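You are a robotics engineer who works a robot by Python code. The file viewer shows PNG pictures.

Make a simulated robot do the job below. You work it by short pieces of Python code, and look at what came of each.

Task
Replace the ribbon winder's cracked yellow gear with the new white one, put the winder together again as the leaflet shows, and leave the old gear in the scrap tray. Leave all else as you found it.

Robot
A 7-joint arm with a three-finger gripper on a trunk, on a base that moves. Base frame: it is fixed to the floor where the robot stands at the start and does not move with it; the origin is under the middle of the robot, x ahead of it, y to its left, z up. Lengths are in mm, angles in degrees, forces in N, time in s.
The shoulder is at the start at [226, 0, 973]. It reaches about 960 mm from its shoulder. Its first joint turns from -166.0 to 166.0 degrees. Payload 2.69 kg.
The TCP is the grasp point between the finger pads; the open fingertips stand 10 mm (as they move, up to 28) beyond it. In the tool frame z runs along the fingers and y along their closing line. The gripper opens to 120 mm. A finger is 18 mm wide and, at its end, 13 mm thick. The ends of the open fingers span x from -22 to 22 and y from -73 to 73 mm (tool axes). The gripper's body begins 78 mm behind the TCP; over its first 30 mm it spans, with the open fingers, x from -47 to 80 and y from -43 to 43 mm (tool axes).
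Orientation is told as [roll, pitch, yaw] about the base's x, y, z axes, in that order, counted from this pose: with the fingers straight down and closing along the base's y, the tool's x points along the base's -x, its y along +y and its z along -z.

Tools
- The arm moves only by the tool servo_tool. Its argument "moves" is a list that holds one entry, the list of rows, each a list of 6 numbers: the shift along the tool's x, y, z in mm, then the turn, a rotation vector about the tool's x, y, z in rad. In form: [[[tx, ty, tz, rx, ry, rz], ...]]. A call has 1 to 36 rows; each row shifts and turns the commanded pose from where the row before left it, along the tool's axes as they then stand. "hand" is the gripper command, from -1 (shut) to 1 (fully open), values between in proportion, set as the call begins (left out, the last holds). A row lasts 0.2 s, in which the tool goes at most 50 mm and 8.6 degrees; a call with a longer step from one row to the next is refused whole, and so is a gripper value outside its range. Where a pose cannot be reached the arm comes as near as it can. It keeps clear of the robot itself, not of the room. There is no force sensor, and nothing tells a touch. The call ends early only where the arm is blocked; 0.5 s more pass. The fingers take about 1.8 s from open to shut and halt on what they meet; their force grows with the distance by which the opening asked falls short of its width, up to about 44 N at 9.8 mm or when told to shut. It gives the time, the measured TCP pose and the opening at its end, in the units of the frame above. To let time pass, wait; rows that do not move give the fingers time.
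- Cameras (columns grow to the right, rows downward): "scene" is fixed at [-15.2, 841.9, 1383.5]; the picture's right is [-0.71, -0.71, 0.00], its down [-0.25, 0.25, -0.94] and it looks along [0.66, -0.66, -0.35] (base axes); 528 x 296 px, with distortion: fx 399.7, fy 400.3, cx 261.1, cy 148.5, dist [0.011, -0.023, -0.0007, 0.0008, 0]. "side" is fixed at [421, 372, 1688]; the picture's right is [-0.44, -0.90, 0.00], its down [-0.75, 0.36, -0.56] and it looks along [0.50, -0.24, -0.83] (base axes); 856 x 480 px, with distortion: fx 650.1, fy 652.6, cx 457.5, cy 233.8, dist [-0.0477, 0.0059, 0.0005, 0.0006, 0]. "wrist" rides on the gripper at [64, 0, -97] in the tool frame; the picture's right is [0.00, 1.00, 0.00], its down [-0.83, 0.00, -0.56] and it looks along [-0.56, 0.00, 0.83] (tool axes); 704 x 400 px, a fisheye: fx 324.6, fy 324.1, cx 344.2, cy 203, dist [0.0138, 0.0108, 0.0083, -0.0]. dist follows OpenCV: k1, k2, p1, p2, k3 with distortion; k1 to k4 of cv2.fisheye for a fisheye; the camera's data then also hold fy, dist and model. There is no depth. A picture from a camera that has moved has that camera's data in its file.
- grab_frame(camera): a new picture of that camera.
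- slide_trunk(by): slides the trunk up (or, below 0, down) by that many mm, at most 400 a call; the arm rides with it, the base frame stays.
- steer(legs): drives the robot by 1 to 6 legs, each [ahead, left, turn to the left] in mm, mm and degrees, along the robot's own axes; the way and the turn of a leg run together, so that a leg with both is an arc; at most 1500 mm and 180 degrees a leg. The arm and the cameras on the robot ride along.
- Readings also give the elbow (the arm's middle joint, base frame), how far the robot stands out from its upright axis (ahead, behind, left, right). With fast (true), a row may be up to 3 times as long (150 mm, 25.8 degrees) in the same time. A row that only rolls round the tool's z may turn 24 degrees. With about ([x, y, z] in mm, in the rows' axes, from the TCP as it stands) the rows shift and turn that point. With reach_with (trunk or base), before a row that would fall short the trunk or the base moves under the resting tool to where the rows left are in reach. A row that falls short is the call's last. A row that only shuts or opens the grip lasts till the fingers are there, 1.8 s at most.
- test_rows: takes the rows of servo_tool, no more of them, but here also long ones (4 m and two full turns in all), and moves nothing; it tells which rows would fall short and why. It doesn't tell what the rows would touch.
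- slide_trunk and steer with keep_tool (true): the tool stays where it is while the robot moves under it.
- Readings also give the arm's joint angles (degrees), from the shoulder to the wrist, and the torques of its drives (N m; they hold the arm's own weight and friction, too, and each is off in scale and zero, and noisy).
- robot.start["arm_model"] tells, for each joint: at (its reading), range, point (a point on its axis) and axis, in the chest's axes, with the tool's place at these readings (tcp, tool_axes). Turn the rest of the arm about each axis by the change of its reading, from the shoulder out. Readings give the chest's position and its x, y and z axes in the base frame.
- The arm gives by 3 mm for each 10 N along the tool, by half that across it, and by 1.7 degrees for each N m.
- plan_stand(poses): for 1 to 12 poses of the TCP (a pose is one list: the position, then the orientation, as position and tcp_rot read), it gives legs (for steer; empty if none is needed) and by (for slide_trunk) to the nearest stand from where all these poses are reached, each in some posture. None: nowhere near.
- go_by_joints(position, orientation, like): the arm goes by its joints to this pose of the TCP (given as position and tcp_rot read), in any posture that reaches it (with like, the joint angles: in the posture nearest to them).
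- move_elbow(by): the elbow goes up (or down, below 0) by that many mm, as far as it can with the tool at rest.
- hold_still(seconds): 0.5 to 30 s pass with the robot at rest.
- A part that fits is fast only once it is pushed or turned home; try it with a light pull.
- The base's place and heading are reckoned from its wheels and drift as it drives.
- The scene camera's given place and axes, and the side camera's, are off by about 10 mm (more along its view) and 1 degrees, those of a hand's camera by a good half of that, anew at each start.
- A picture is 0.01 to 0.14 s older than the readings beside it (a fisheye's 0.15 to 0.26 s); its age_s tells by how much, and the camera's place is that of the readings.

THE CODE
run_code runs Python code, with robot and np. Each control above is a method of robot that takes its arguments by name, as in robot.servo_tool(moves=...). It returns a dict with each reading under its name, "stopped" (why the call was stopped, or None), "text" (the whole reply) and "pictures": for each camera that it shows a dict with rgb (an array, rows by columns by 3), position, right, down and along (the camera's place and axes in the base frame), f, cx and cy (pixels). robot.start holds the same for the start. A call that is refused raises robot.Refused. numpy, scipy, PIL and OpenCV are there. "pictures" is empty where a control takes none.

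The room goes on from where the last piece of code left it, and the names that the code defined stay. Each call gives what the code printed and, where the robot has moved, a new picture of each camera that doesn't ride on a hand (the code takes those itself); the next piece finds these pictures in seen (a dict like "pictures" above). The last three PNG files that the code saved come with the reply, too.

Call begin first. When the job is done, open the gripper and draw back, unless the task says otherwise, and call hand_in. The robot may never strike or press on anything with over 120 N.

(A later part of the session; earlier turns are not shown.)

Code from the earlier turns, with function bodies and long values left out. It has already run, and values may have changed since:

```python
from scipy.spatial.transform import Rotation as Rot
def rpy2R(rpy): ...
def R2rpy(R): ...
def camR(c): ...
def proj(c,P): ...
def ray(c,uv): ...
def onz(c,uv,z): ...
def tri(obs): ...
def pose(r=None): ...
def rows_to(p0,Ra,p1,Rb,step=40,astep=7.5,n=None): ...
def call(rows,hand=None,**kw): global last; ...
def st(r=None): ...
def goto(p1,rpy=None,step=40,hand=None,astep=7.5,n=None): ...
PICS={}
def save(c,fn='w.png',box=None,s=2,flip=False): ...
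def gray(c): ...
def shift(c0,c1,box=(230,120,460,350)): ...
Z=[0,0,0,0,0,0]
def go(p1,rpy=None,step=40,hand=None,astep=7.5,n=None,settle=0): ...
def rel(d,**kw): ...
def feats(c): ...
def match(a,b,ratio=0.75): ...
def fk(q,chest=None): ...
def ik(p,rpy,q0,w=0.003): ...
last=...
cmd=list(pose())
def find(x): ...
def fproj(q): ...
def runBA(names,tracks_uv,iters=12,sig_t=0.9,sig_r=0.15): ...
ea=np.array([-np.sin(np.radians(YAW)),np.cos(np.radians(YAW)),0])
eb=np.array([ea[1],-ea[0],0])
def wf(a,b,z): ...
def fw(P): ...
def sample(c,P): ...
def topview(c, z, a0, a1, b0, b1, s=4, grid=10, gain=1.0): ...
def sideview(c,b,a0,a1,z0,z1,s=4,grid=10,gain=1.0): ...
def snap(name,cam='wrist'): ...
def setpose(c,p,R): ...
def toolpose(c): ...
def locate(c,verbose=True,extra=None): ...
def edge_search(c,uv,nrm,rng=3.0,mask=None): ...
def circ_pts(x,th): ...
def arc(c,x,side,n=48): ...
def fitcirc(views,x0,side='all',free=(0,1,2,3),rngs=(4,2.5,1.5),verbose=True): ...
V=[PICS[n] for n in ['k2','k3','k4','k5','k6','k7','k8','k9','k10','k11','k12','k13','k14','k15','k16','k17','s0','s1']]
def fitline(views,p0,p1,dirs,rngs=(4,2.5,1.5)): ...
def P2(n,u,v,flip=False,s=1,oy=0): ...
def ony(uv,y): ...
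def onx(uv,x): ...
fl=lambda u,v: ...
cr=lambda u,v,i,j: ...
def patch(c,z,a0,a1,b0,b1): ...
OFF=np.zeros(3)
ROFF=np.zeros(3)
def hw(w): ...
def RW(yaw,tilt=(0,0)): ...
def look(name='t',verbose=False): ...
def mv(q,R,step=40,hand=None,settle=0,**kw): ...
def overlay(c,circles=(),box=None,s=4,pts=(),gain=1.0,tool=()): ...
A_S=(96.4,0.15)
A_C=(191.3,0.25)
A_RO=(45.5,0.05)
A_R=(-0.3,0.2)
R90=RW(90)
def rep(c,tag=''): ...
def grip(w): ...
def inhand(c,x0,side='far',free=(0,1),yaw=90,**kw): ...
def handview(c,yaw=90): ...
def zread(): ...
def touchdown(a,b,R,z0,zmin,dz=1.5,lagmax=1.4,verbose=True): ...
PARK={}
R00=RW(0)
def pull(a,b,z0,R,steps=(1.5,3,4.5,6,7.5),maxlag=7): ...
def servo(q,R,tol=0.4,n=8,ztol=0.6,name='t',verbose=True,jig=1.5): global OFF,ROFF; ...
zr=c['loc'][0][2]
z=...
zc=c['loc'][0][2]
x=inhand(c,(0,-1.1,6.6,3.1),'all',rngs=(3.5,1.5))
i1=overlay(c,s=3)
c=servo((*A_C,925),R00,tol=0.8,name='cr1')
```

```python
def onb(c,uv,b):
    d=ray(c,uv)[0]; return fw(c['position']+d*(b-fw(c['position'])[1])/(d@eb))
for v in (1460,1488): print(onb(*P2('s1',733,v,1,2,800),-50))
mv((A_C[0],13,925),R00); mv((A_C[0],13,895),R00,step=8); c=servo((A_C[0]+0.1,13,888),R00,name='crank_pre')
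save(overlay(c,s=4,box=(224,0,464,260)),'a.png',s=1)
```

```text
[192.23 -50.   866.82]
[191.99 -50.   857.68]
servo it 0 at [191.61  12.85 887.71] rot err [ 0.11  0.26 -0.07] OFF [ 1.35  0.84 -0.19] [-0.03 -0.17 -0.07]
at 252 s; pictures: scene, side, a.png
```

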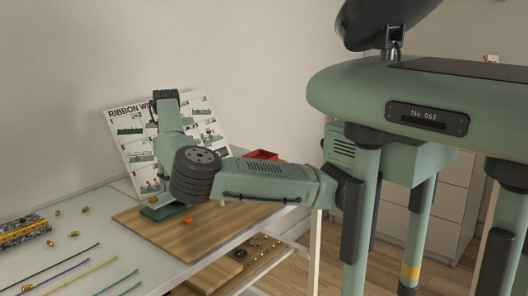

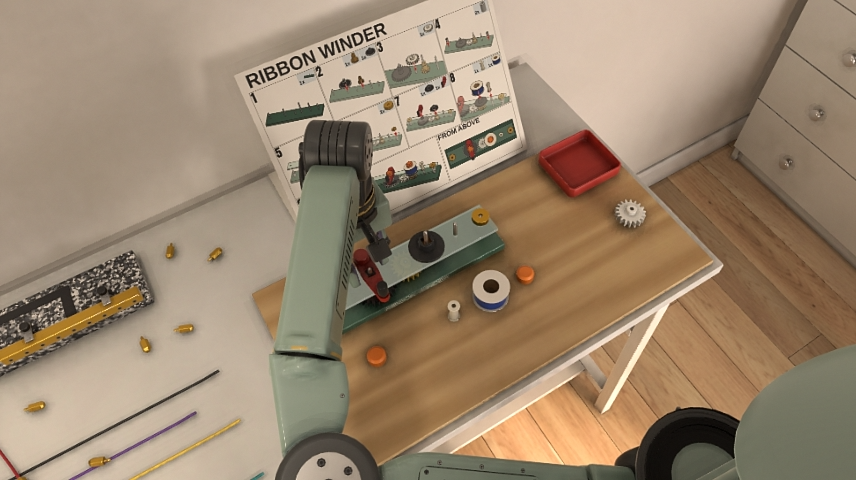

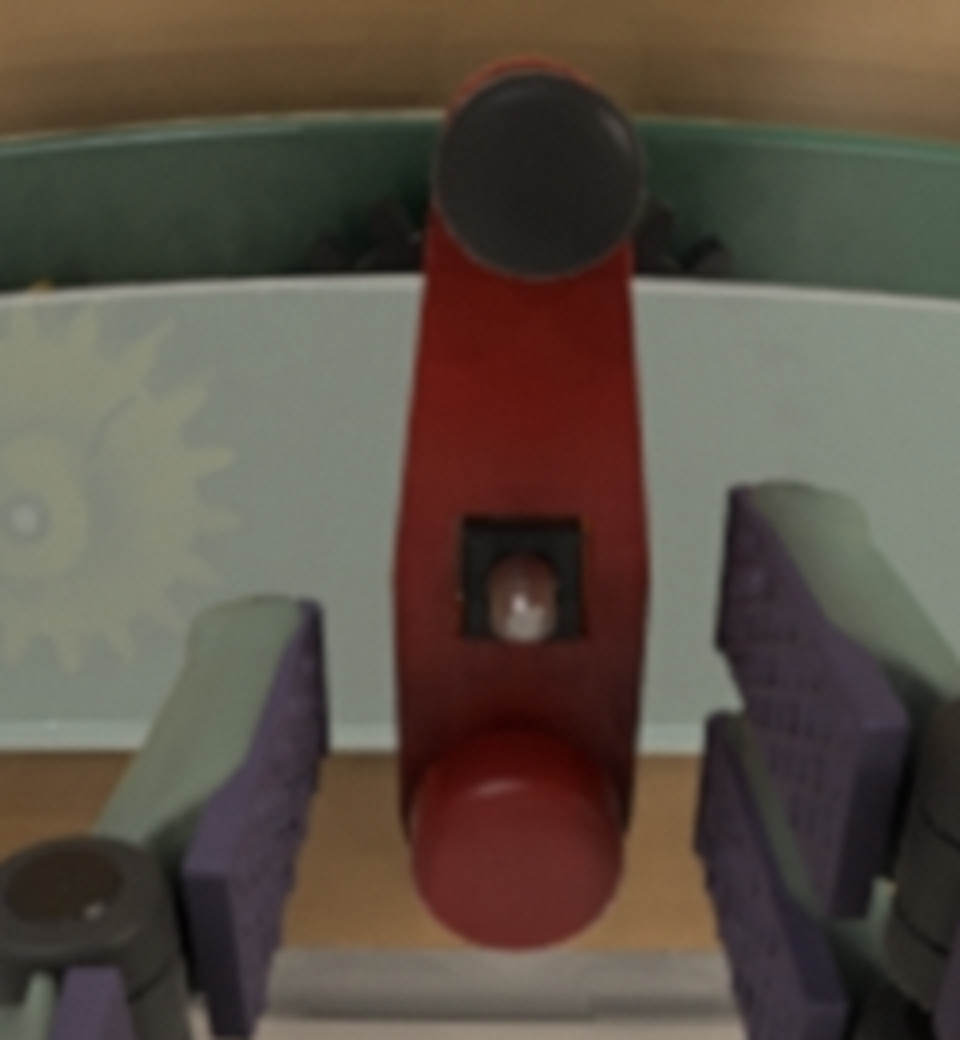

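```python
c=servo((A_C[0]+0.1,13,886.5),R00,name='crank_pre')
print(grip(26),grip(17)); c=look('crank_g'); rep(c); i1=overlay(c,s=3,box=(224,0,464,260))
for z in (888.5,891,895):
    mv((A_C[0]+0.1,13,z),R00,step=3,settle=1); c=look(); rep(c)
if z-c['loc'][0][2]<2.5:
    mv((A_C[0]+0.1,13,915),R00,step=5); mv((A_C[0]+0.1,13,955),R00,step=15,settle=1); c=look('crank_up')
save(np.hstack([i1,overlay(c,s=3,box=(224,0,464,260))]),'a.png',s=1)
```

```text
servo it 0 at [191.73  12.85 886.82] rot err [ 0.15  0.23 -0.05] OFF [ 1.35  0.84 -0.19] [-0.03 -0.17 -0.07]
26.4 26.2
 cmd [191.4  13.  886.5] at [191.91  12.97 885.66] lag [ 0.51 -0.03 -0.84] rot [-0.14 -0.2   0.05] w 26.2 tq [19.75, -7.36] -0.18
 cmd [191.4  13.  888.5] at [191.94  12.91 886.13] lag [ 0.54 -0.09 -2.37] rot [-0.13 -0.24  0.06] w 26.2 tq [20.02, -7.63] -0.07
 cmd [191.4  13.  891. ] at [191.95  12.95 888.92] lag [ 0.55 -0.05 -2.08] rot [-0.14 -0.27  0.05] w 26.2 tq [20.74, -7.73] -0.1
 cmd [191.4  13.  895. ] at [191.91  12.94 893.34] lag [ 0.51 -0.06 -1.66] rot [-0.14 -0.21  0.04] w 26.2 tq [20.32, -7.17] -0.11
at 259 s; pictures: scene, side, a.png
```

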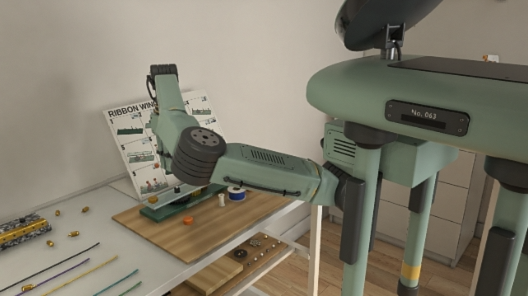

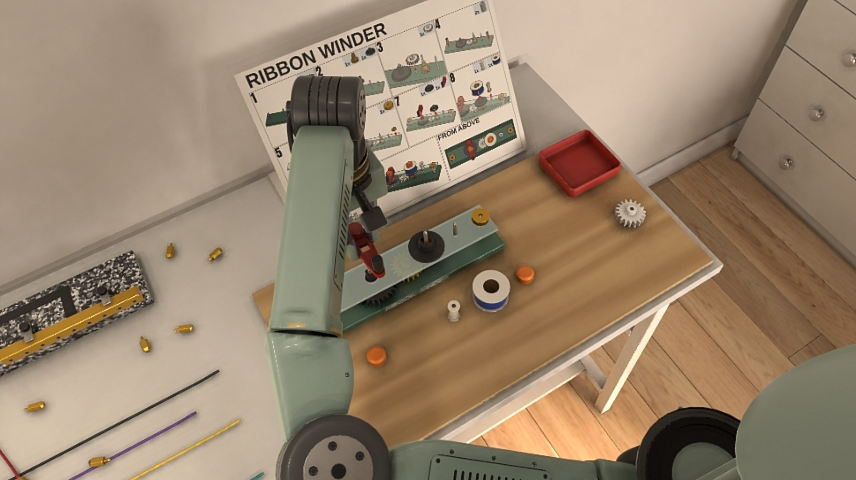

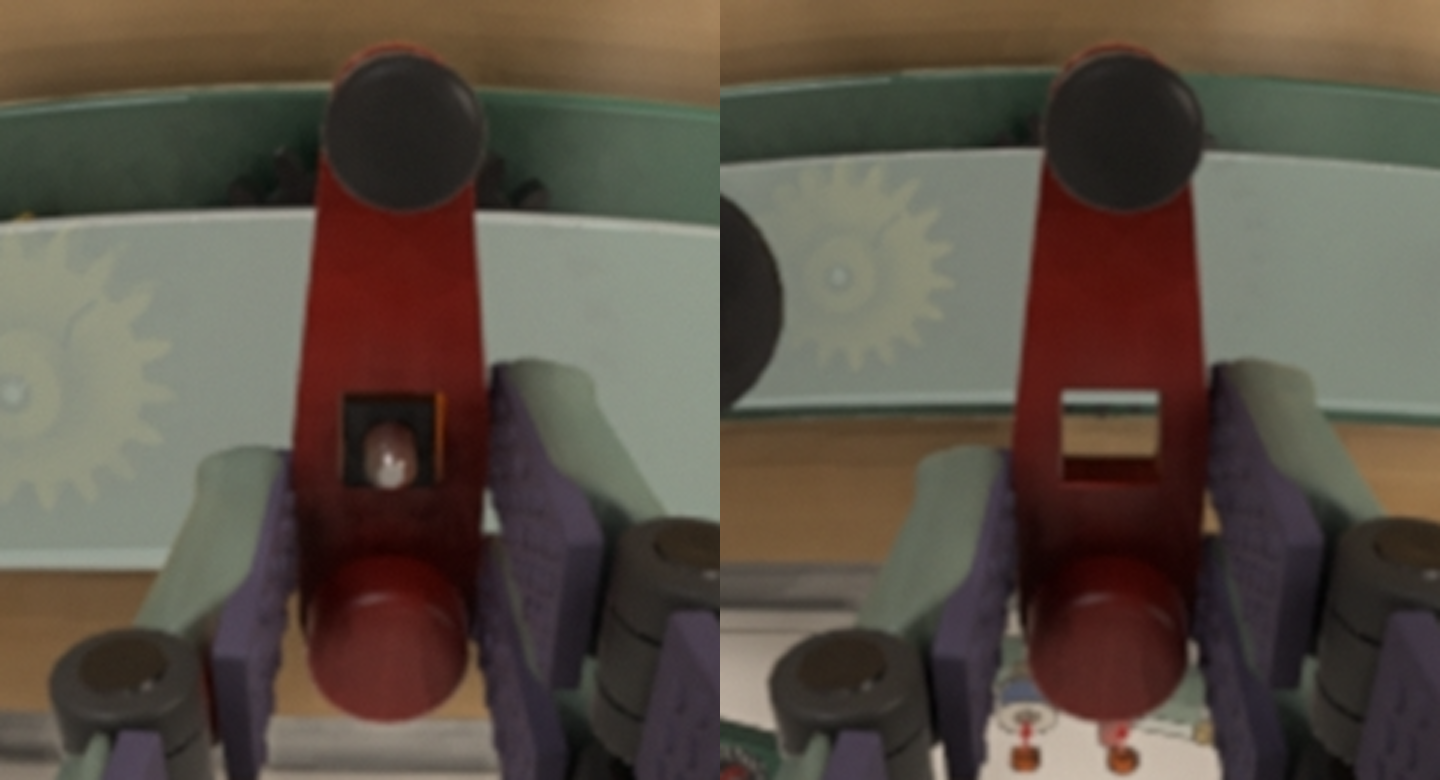

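```python
mv((-110,-90,955),R00); mv((-110,-90,852),R00,step=25)
c=touchdown(-110,-90,R00,846,835,dz=1.5,lagmax=1.0); rep(c); zc=c['loc'][0][2]
mv((-110,-90,zc),R00); grip(27); grip(40); c=look('crank_rel'); i1=overlay(c,s=3,box=(224,0,464,260))
PARK['crank']=fw(c['loc'][0]); print(PARK)
mv((-110,-90,880),R00,step=8); mv((-110,-90,950),R00); mv((*A_S,950),R90,hand=hw(36)); c=servo((A_S[0],0.7,930),R90,tol=0.6,name='pl3')
mv((A_S[0],0.7,895),R90,step=8); c=servo((A_S[0],0.7,889.5),R90,name='platter_pre')
save(np.hstack([i1,overlay(c,[(*A_S,860.3,27.8),(*A_S,874,11.3)],s=3,box=(224,40,464,300),gain=1.5)]),'a.png',s=1)
```

```text
!! off by [-2.39 -3.2  -0.71] 0.19 None
!! off by [-2.39 -3.1   2.09] 0.19 None
touchdown [(846, 845.46), (844.5, 844.5), (843.0, 842.03), (841.5, 840.69), (840.0, 840.51), (838.5, 840.49)]
 cmd [-110.   -90.   838.5] at [-111.07  -89.57  840.49] lag [-1.07  0.43  1.99] rot [-0.12 -0.22  0.08] w 26.2 tq [13.87, -4.43] -0.11
{'capS': array([ -18.97, -100.97,  822.29]), 'capC': array([ 240.48, -100.81,  821.55]), 'spool': array([  44.73, -100.29,  838.83]), 'roller': array([ 109.61, -101.41,  845.43]), 'crank': array([-110.01,  -88.05,  839.44])}
servo it 0 at [ 96.29   0.45 929.47] rot err [0.   0.14 0.18] OFF [ 1.35  0.84 -0.19] [-0.03 -0.17 -0.07]
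servo it 1 at [ 96.49   0.43 889.81] rot err [ 0.03  0.19 -0.32] OFF [ 1.44  0.79 -0.45] [-0.02 -0.13 -0.16]
at 278 s; pictures: scene, side, a.png
```

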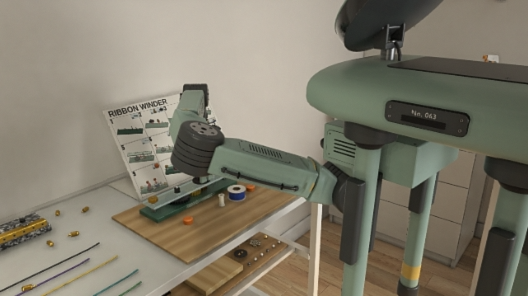

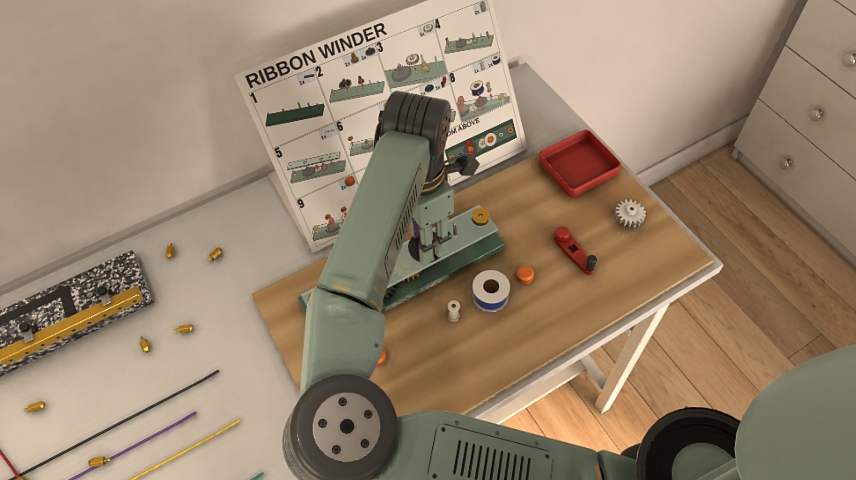

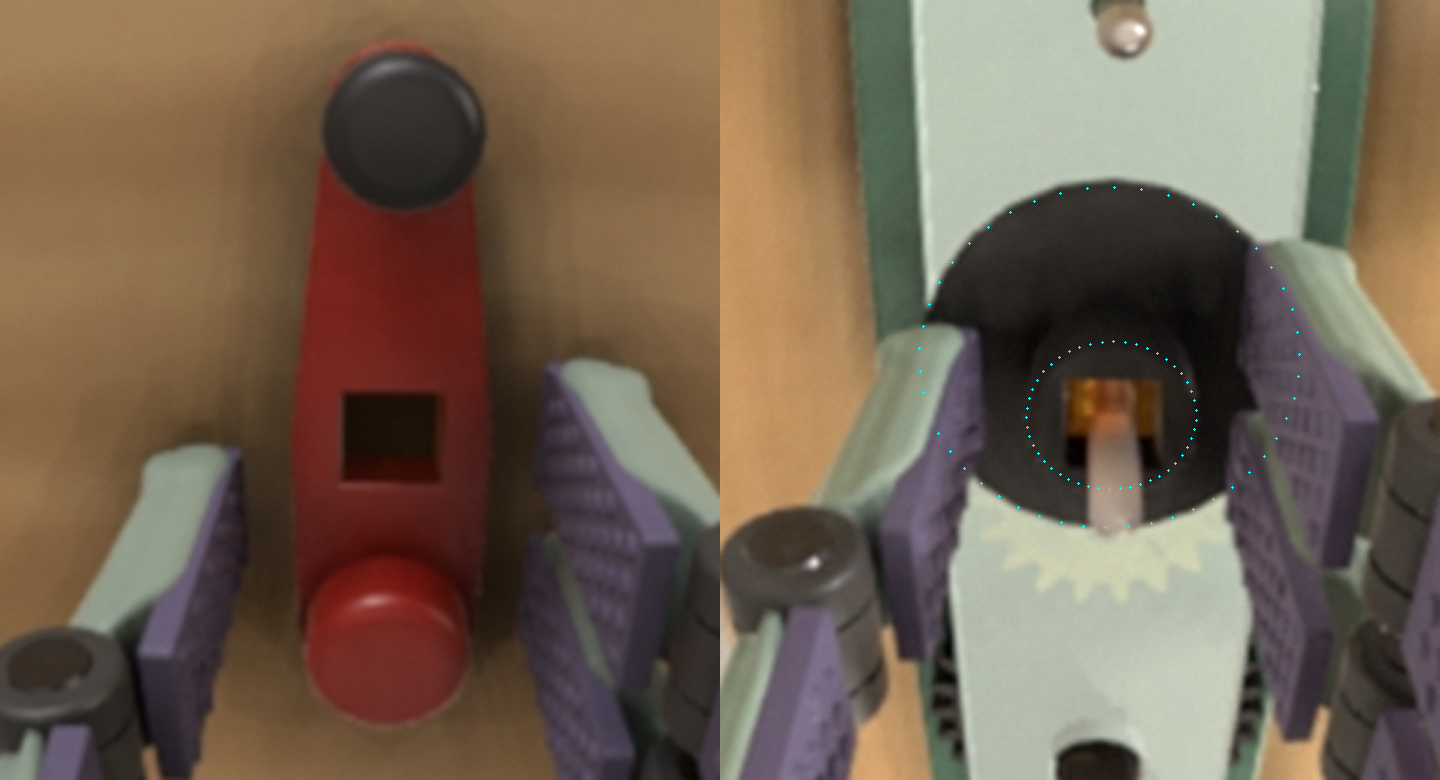

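```python
print(grip(24),grip(15)); c=look('platter_g'); rep(c); i1=overlay(c,s=3,box=(224,40,464,300),gain=1.5); zp=c['loc'][0][2]
inhand(c,(0,-0.7,856-zp,27.8),'near',rngs=(2.5,1.5))
for z in (892,895,900):
    mv((A_S[0],0.7,z),R90,step=3,settle=1); c=look(); rep(c)
if z-c['loc'][0][2]<2.5:
    mv((A_S[0],0.7,940),R90,step=5); mv((A_S[0],0.7,960),R90,step=15,settle=1); c=look('platter_up'); inhand(c,(0,-0.7,856-zp,27.8),'near',rngs=(2.5,1.5))
save(np.hstack([i1,overlay(c,s=3,box=(224,40,464,300),gain=1.5)]),'a.png',s=1)
```

```text
24.0 22.6
 cmd [ 96.4   0.7 889.5] at [ 96.45   0.55 888.72] lag [ 0.05 -0.15 -0.78] rot [ 0.   -0.13 -0.15] w 22.6 tq [18.13, -7.04] -0.13
[  0.11  -0.55 -32.72  27.8 ] n 21 med 0.09
 cmd [ 96.4   0.7 892. ] at [ 96.44   0.5  889.61] lag [ 0.04 -0.2  -2.39] rot [-0.   -0.14 -0.16] w 22.6 tq [18.36, -7.13] -0.1
 cmd [ 96.4   0.7 895. ] at [ 96.54   0.68 893.06] lag [ 0.14 -0.02 -1.94] rot [-0.07 -0.11 -0.18] w 22.6 tq [18.25, -6.65] -0.13
 cmd [ 96.4   0.7 900. ] at [ 96.38   0.55 898.74] lag [-0.02 -0.15 -1.26] rot [-0.06 -0.14 -0.19] w 22.6 tq [18.77, -7.06] -0.08
[  0.16  -0.6  -32.72  27.8 ] n 20 med 0.27
at 285 s; pictures: scene, side, a.png
```

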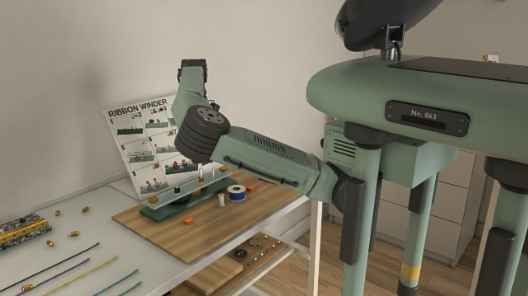

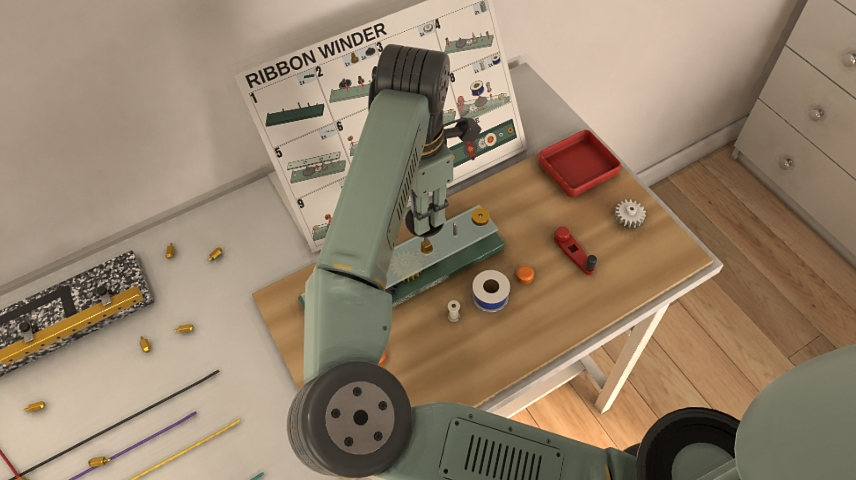

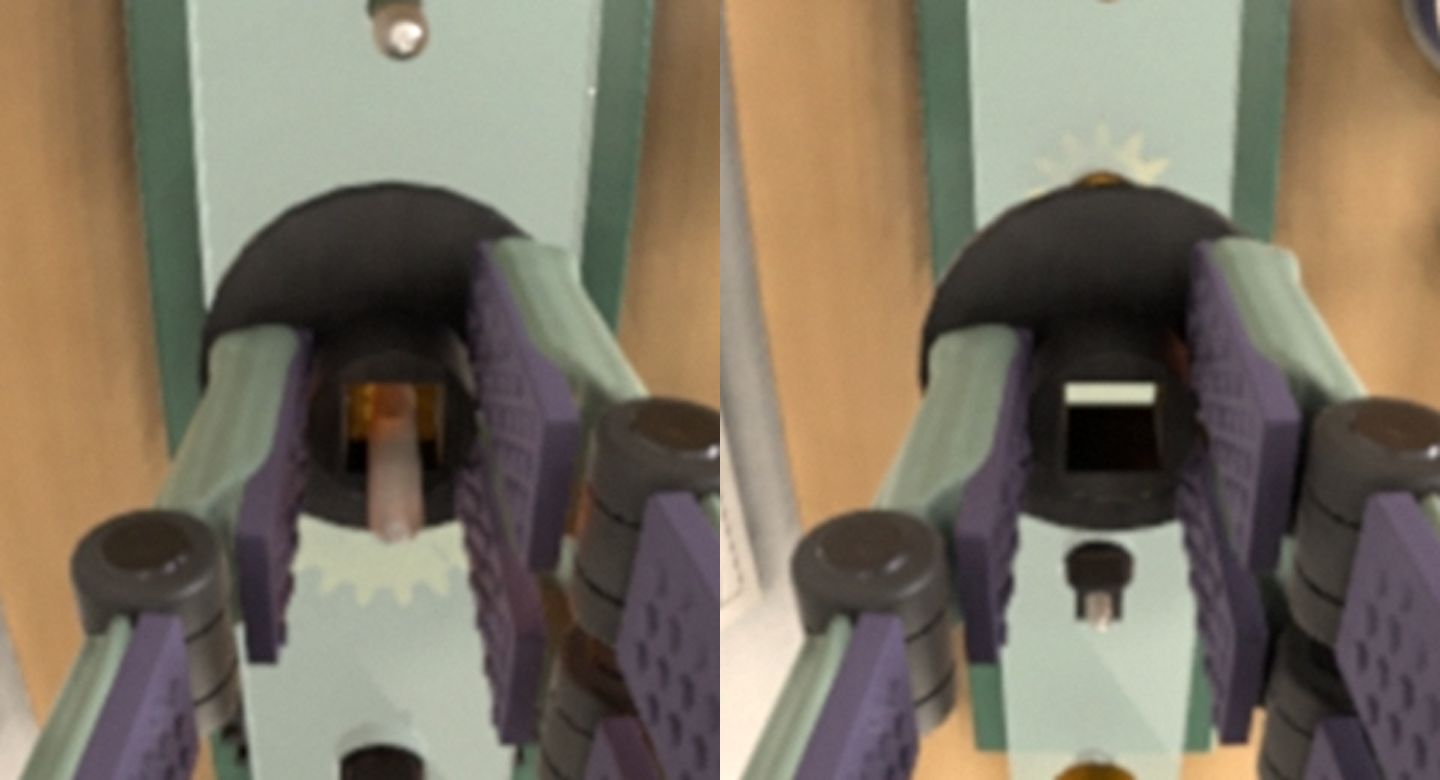

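```python
mv((175,-100,960),R90); mv((175,-100,855),R90,step=25)
c=touchdown(175,-100,R90,849,838,dz=1.5,lagmax=1.0); rep(c); zc=c['loc'][0][2]
mv((175,-100,zc),R90); grip(24); grip(36); c=look('platter_rel'); x=inhand(c,(0,-0.7,856-zp,27.8),'near',rngs=(2.5,1.5)); i1=overlay(c,s=3,box=(224,40,464,300),gain=1.5)
PARK['platter']=fw(c['loc'][0])+x[:3]; print(PARK)
mv((175,-100,880),R90,step=8); mv((175,-100,950),R90); mv((-30,0,950),R90,hand=hw(80))
Rlow=RW(90,(0,30)); print(Rlow[:,2]@ea)
mv((-30,0,900),Rlow); mv((-35,0,870),Rlow,step=15,settle=2); c=look('nutlow'); st(); print(last['elbow'])
save(i1,'a.png',s=1); save(c,'b.png',flip=True,box=(200,60,500,300),s=4)
```

```text
touchdown [(849, 849.43), (847.5, 846.68), (846.0, 845.23), (844.5, 843.81), (843.0, 843.1), (841.5, 843.16)]
 cmd [ 175.  -100.   841.5] at [174.87 -99.1  843.16] lag [-0.13  0.9   1.66] rot [-0.05 -0.17 -0.13] w 22.6 tq [14.07, -3.81] -0.17
[  0.28  -0.53 -32.72  27.8 ] n 22 med 0.15
{'capS': array([ -18.97, -100.97,  822.29]), 'capC': array([ 240.48, -100.81,  821.55]), 'spool': array([  44.73, -100.29,  838.83]), 'roller': array([ 109.61, -101.41,  845.43]), 'crank': array([-110.01,  -88.05,  839.44]), 'platter': array([175.09, -99.59, 809.37])}
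0.49999999999999994
t 298.9 p [946.0, 62.3, 869.2] rot [-0.3, -29.9, 96.3] w 80.1 q [-29.9, 116.5, 99.5, 95.9, 75.9, 106.4, 23.1]
[759.3, 242.5, 1128.6]
at 299 s; pictures: scene, side, a.png, b.png
```

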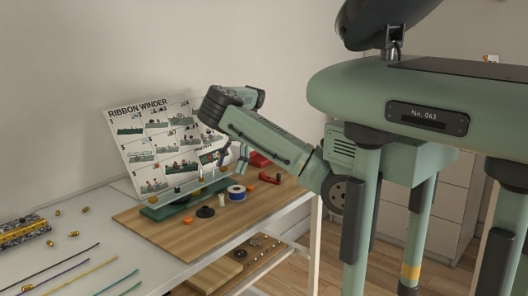

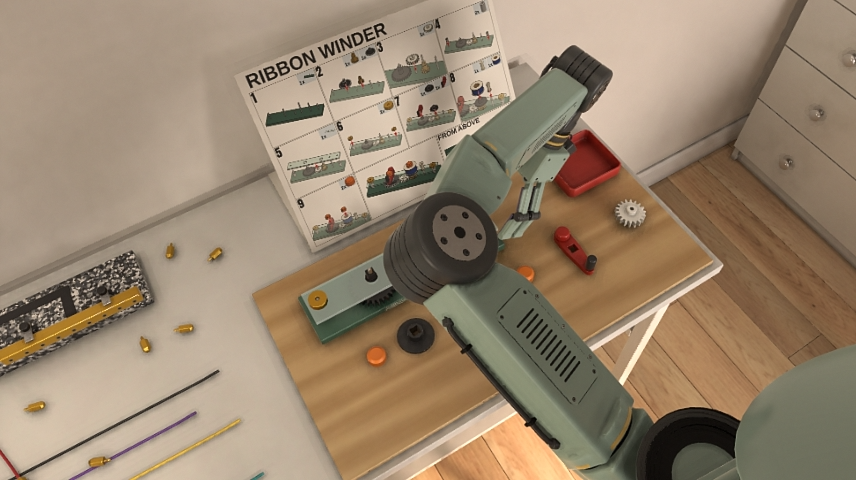

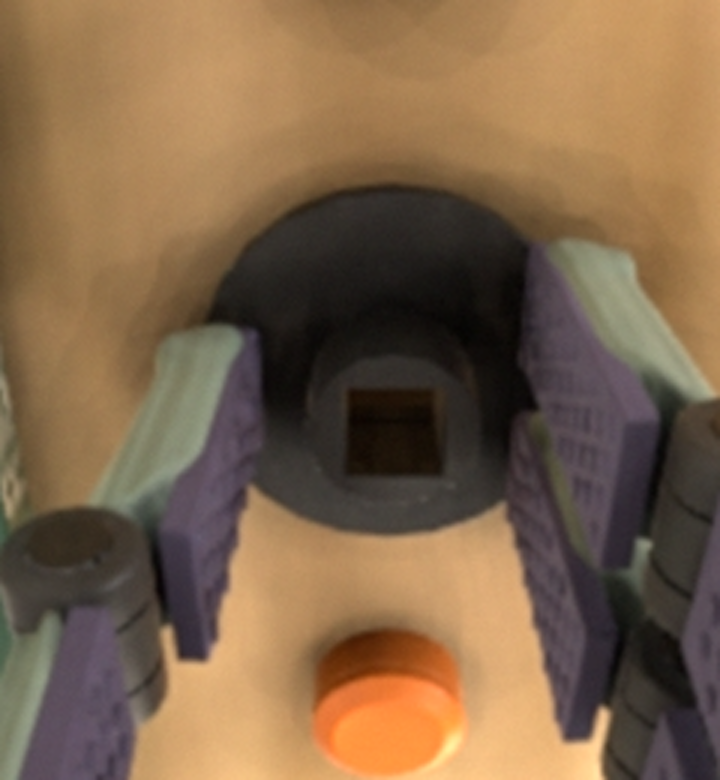

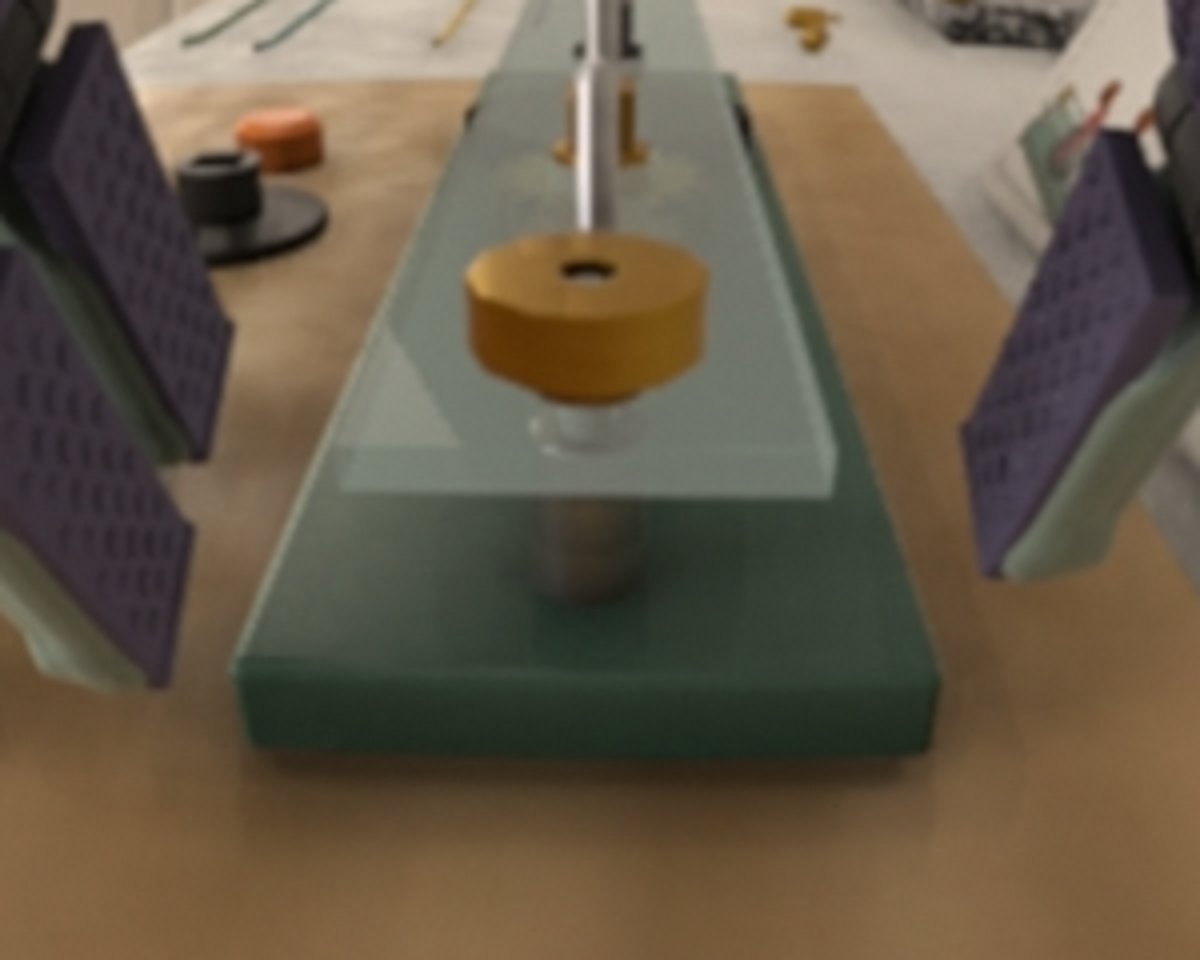

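```python
mv((-35,0,900),Rlow,step=15); mv((-30,0,930),R90); mv((A_R[0],0.7,930),R90,hand=hw(40)); c=servo((A_R[0],0.7,915),R90,tol=0.6,name='nutR1')
print('nutR hole',end=' '); fitcirc([c]+V,(0,0,868.5,3.1),'far',free=(0,1,3),rngs=(2,1.5))
mv((A_R[0],0.7,890),R90,step=8); c=servo((A_R[0],0.7,886),R90,name='nutR_pre'); i1=overlay(c,[(*A_R,868.4,13.2),(*A_R,868.4,3.1)],s=3)
print(grip(27.5),grip(15)); c=look('nutR_g'); rep(c)
ok=pull(A_R[0],0.7,886,R90,steps=(1.5,3,4.5,6),maxlag=5); print(ok)
save(np.hstack([i1,overlay(PICS['t'],[(*A_R,868.4,13.2)],s=3)]),'a.png',s=1)
if not ok: mv((A_R[0],0.7,886),R90,settle=1); rep(look())
```

```text
servo it 5 at [ -0.02   0.72 914.81] rot err [-0.12  0.36 -0.04] OFF [ 0.99  0.29 -1.03] [ 0.24 -0.03 -0.18]
nutR hole [ -0.56   0.11 868.5    3.16] n 253 med 0.18
servo it 3 at [ -0.08   0.99 886.16] rot err [ 0.26  0.01 -0.03] OFF [ 0.55  0.52 -1.28] [ 0.05 -0.06 -0.23]
27.2 26.3
 cmd [ -0.3   0.7 886. ] at [ -0.12   1.01 885.17] lag [ 0.18  0.31 -0.83] rot [-0.27  0.04  0.06] w 26.3 tq [18.5, -7.25] -0.11
 cmd [ -0.3   0.7 887.5] at [ -0.14   1.05 885.11] lag [ 0.16  0.35 -2.39] rot [-0.27  0.03  0.06] w 26.3 tq [19.71, -7.33] -0.12
 cmd [ -0.3   0.7 889. ] at [ -0.08   1.06 885.16] lag [ 0.22  0.36 -3.84] rot [-0.26  0.05  0.05] w 26.3 tq [20.89, -9.36] -0.14
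 cmd [ -0.3   0.7 890.5] at [ -0.07   1.02 885.2 ] lag [ 0.23  0.32 -5.3 ] rot [-0.25  0.08  0.07] w 26.3 tq [21.67, -10.01] -0.17
False
 cmd [ -0.3   0.7 886. ] at [ -0.12   0.92 885.12] lag [ 0.18  0.22 -0.88] rot [-0.25  0.01  0.07] w 26.3 tq [18.34, -7.4] -0.1
at 317 s; pictures: scene, side, a.png
```

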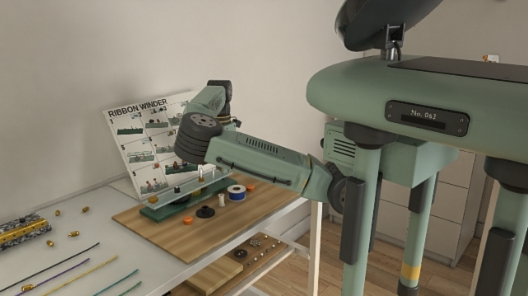

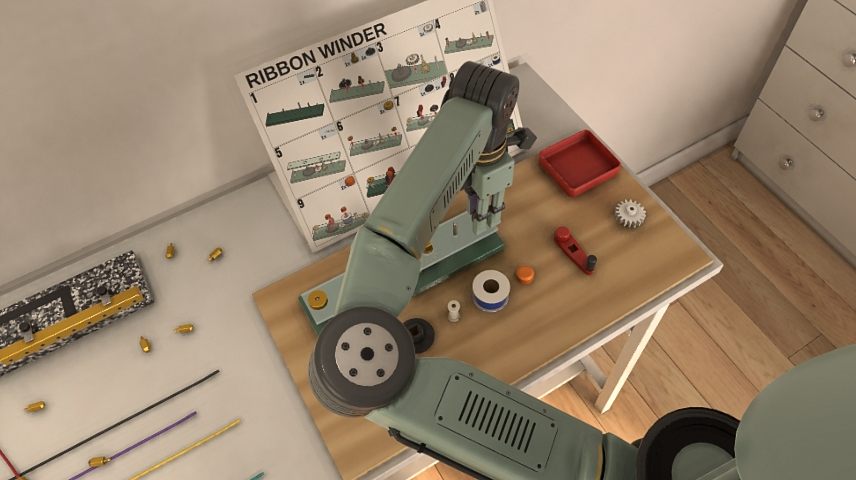

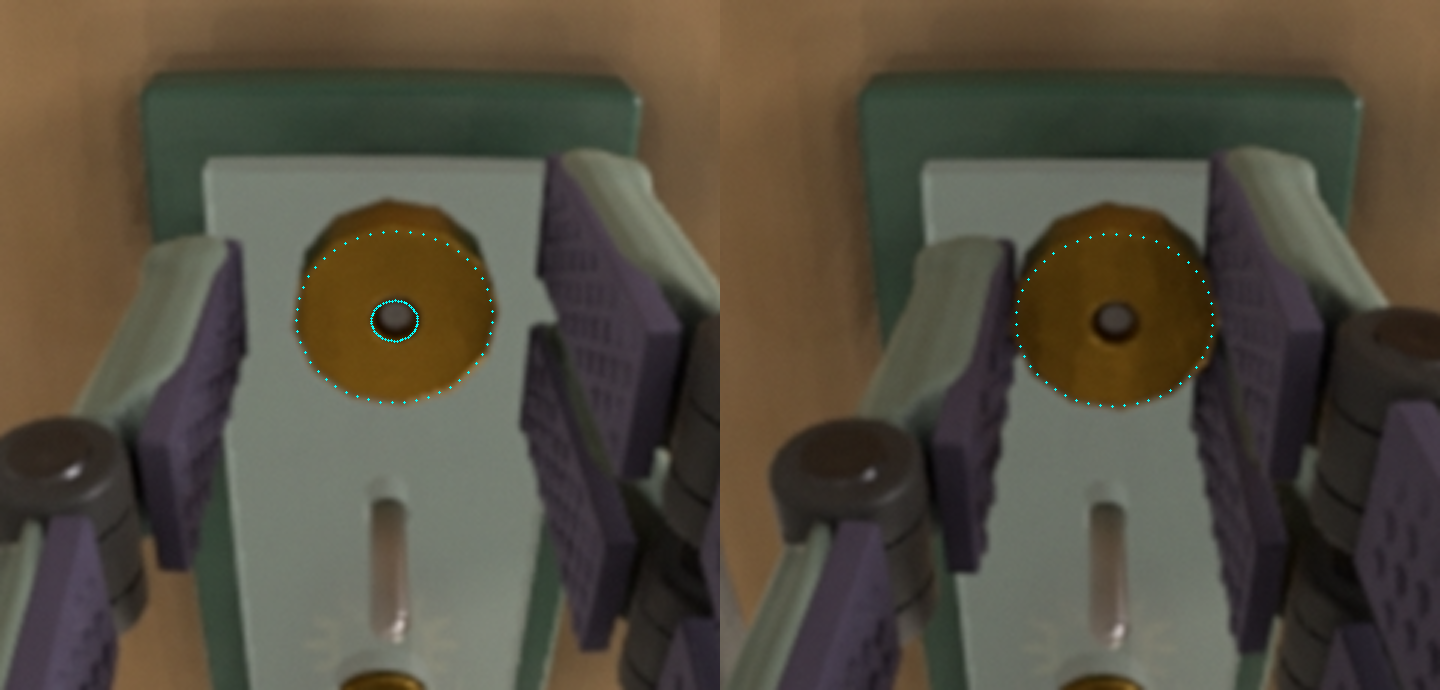

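```python
def offs(yaw,o90):
    "in-hand offset (a,b) given for yaw 90, turned to this yaw"
    v=Rot.from_euler('z',yaw-90,degrees=True).apply(o90[0]*ea+o90[1]*eb); return np.array([v@ea,v@eb])
def turn(ax,o90,y0,y1,z0,z1,dstep=7.0):
    n=int(np.ceil(abs(y1-y0)/dstep)); rows=[]; p,R=cmd
    for i in range(1,n+1):
        y=y0+(y1-y0)*i/n; q=np.r_[np.array(ax)-offs(y,o90),z0+(z1-z0)*i/n]
        p1=wf(*q)+OFF; R1=Rot.from_rotvec(np.radians(ROFF)).as_matrix()@RW(y)
        rows+=rows_to(p,R,p1,R1,n=1); p,R=p1,R1
    r=call(rows+[Z]); cmd[0]=p; cmd[1]=R
    if 'out of reach' in r['text'] or r['stopped']: print('!!',r['text'])
    return r
oN=(0,-0.7); axR=(-0.3,0.0)
ims=[]
y=90
for y1 in (95,105,120,150):
    turn(axR,oN,y,y1,885.3,885.3); y=y1; c=look(); rep(c,y); ims.append(overlay(c,s=3,box=(224,100,464,260),gain=1.3))
save(np.vstack([np.hstack(ims[:2]),np.hstack(ims[2:])]),'a.png',s=1)
```

```text
95 cmd [ -0.24   0.7  885.3 ] at [ -0.34   1.11 885.18] lag [-0.1   0.42 -0.12] rot [-0.23  0.02 -0.55] w 26.3 tq [18.24, -6.43] -0.2
105 cmd [ -0.12   0.68 885.3 ] at [ -0.63   2.3  884.07] lag [-0.51  1.62 -1.23] rot [ 0.05  0.06 -1.43] w 26.3 tq [17.5, -5.59] -0.17
120 cmd [  0.05   0.61 885.3 ] at [ -0.11   2.11 884.3 ] lag [-0.16  1.5  -1.  ] rot [-0.09 -0.01 -1.2 ] w 26.3 tq [17.62, -6.04] -0.16
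150 cmd [  0.31   0.35 885.3 ] at [ -1.33   3.63 884.36] lag [-1.64  3.28 -0.94] rot [-0.02 -0.06 -0.56] w 26.3 tq [17.33, -6.19] -0.11
at 321 s; pictures: scene, side, a.png
```

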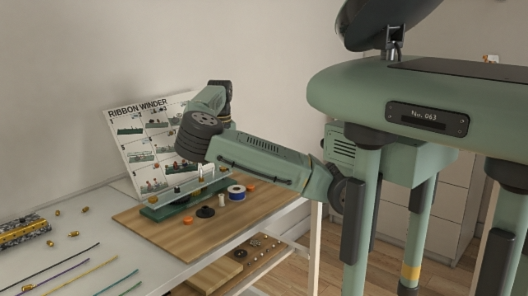

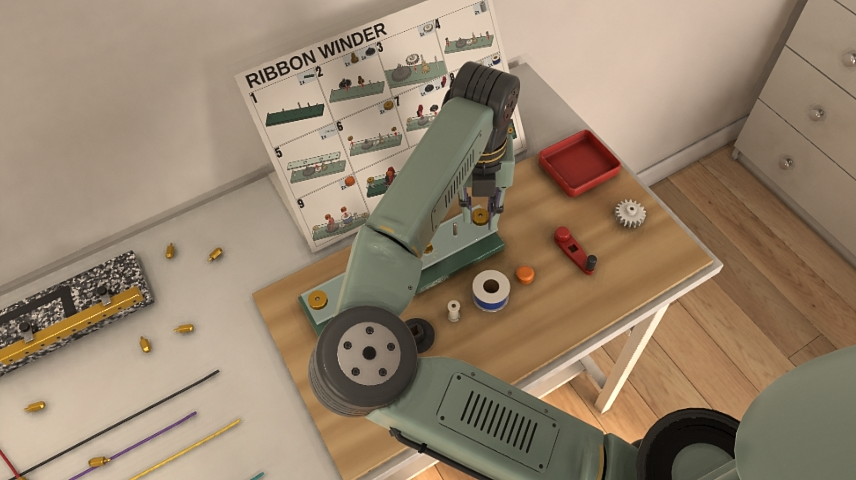

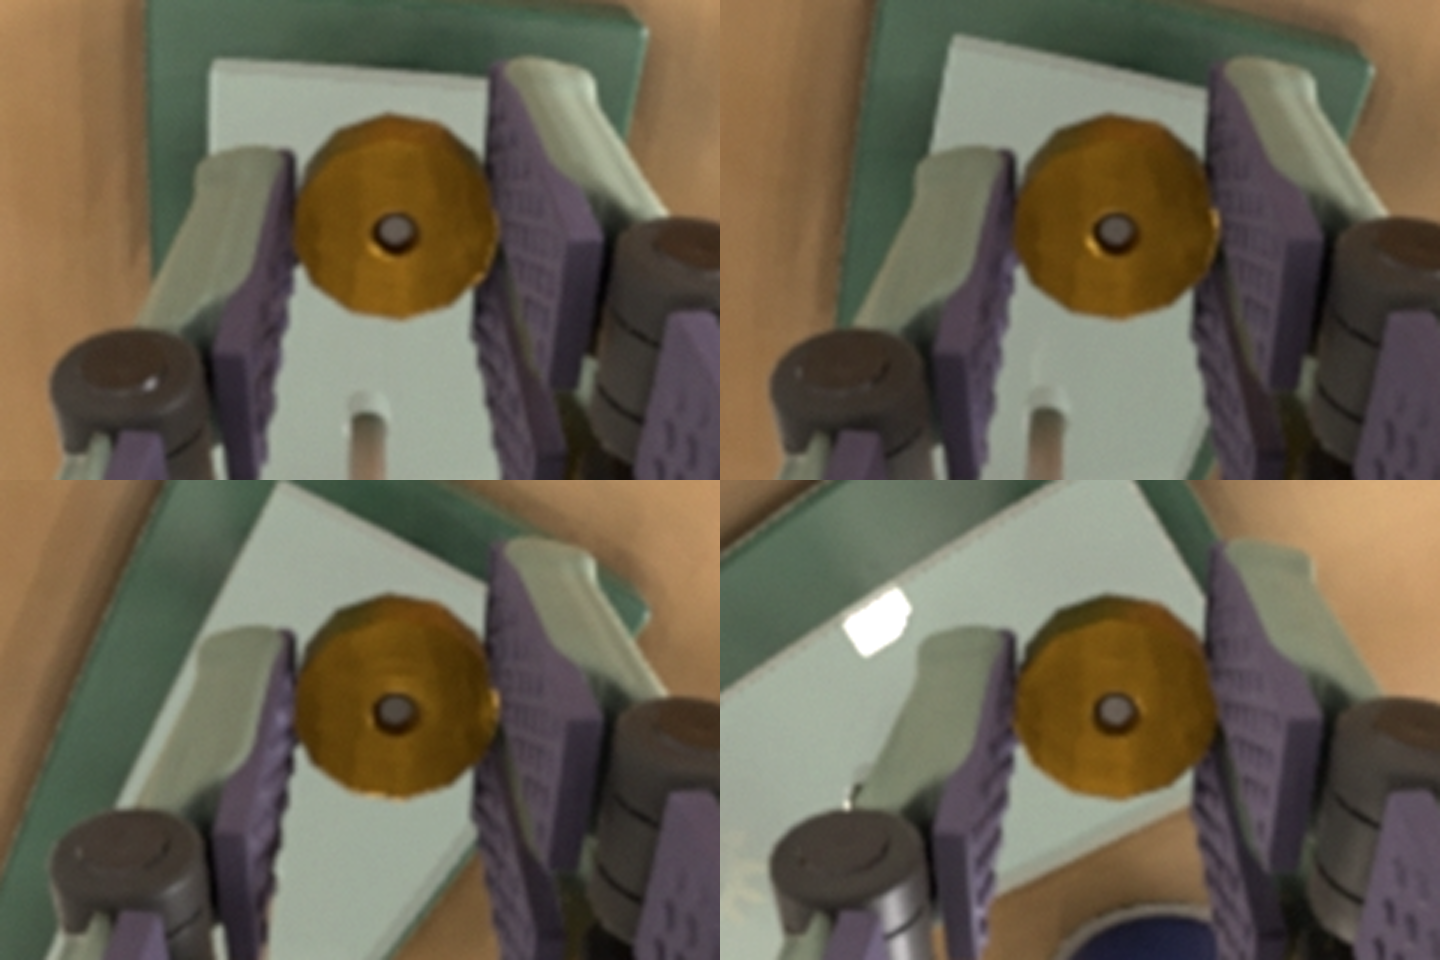

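```python
c=PICS['t']; print('prior',fw(c['prior'][0]),'tcp',fw(c['tcp'])); locate(c); print(last['text'])
save(c,'a.png')
s0=PICS.setdefault('side0',robot.start['pictures']['side']); s1=snap('sd','side')
save(np.hstack([s0['rgb'][190:350,290:520],s1['rgb'][190:350,290:520]]),'b.png',s=3)
```

```text
prior [ -0.17   0.46 885.31] tcp [ -0.93   0.77 885.4 ]
locate n 23 / 32 d [ 3.28 -0.82 -0.95  0.   -0.02 -0.44] sd [0.31 0.42 0.45]
time_s: 320.7
position: [943.0, 96.8, 885.4]
tcp_rot: [0.0, 0.0, 156.1]
width: 26.3
joint angles: [-52.6, 109.8, 83.6, 102.5, 69.3, 91.6, -27.3]
joint torques: [-1.9, 17.33, -6.19, -0.51, -0.11, -0.24, -0.11]
elbow: [691.8, 355.3, 1099.2]
joints allow a turn about the tool's z of: [200.0, -150.0]
trunk travel left (down, up): [-550.0, 63.0]
robot x, y, heading: [235.6, 109.0, 0.1]
stands out: [793.0, 306.0, 320.0, 306.0]
chest position: [358.3, 110.9, 971.9]
chest axes: [[1.0, 0.0011, 0.0002], [-0.0011, 1.0, 0.0], [-0.0002, 0.0, 1.0]]
at 321 s; pictures: a.png, b.png
```

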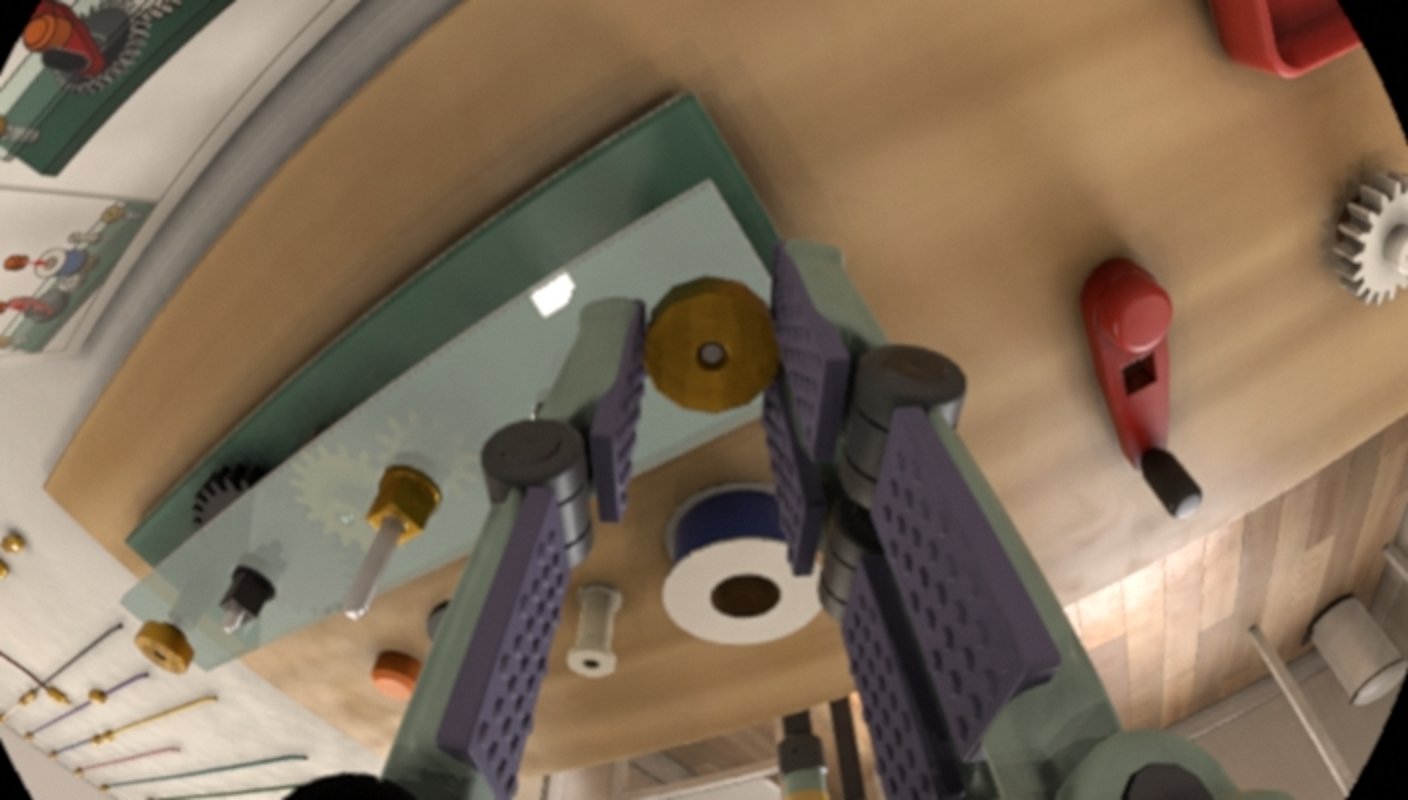

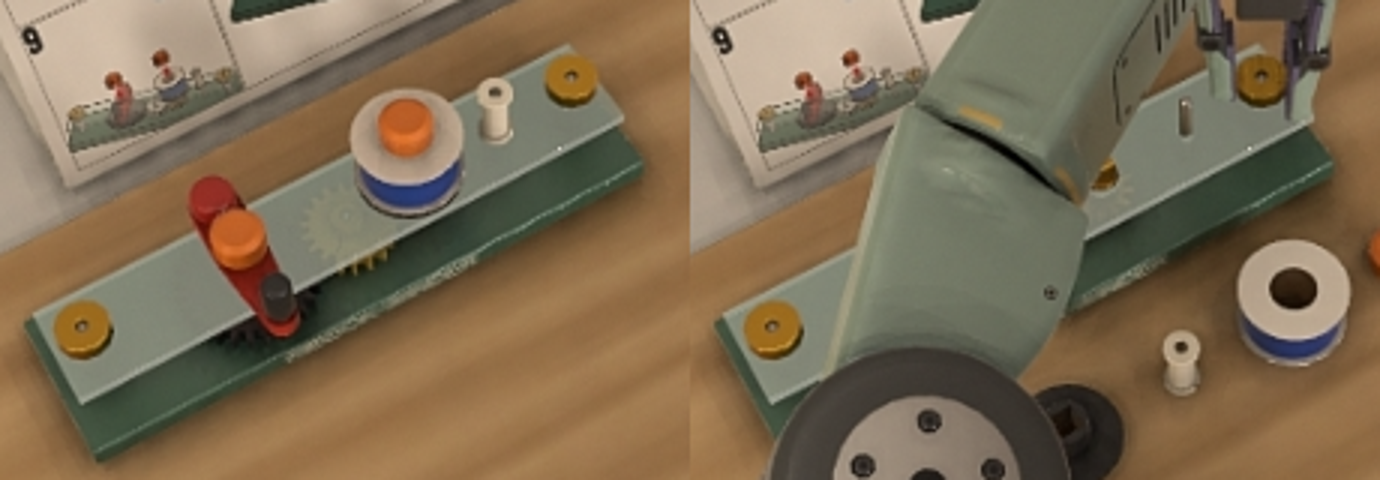

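```python
def rr(tag=''):
    c=snap('t'); p,R=c['prior']; cm=fw(cmd[0]-OFF); print(tag,'cmd',cm,'read',fw(p),'lag',fw(p)-cm,'rot',np.degrees(Rot.from_matrix(R@cmd[1].T).as_rotvec())+ROFF,'w',last['width'],'tq',last['joint torques'][1:3],last['joint torques'][6],'q7',last['joint angles'][6]); return c
ims=[]; z=885.3
for y1 in (180,210,240,270):
    z1=min(c['prior'][0][2]+2.0,z+1.5); turn(axR,oN,y,y1,z,z1); y=y1; z=z1; c=rr(y); ims.append(overlay(c,s=3,box=(224,100,464,260),gain=1.3))
save(np.vstack([np.hstack(ims[:2]),np.hstack(ims[2:])]),'a.png',s=1)
```

```text
180 cmd [  0.4   0.  886.8] read [ -0.54  -0.12 884.76] lag [-0.94 -0.12 -2.04] rot [-0.   -0.14 -0.02] w 26.3 tq [18.05, -6.45] -0.15 q7 -57.6
210 cmd [  0.31  -0.35 886.76] read [ -0.43  -0.83 884.97] lag [-0.74 -0.48 -1.79] rot [ 0.02 -0.09 -0.19] w 26.3 tq [18.82, -6.23] -0.17 q7 -87.6
240 cmd [  0.05  -0.61 886.97] read [ -0.99  -0.18 885.25] lag [-1.04  0.43 -1.72] rot [ 0.01 -0.01 -0.13] w 26.3 tq [18.55, -6.48] -0.12 q7 -117.6
270 cmd [ -0.3   -0.7  887.25] read [ -0.75  -0.58 886.59] lag [-0.45  0.12 -0.65] rot [-0.16 -0.1   0.09] w 26.3 tq [18.22, -6.22] -0.12 q7 -147.6
at 326 s; pictures: scene, side, a.png
```

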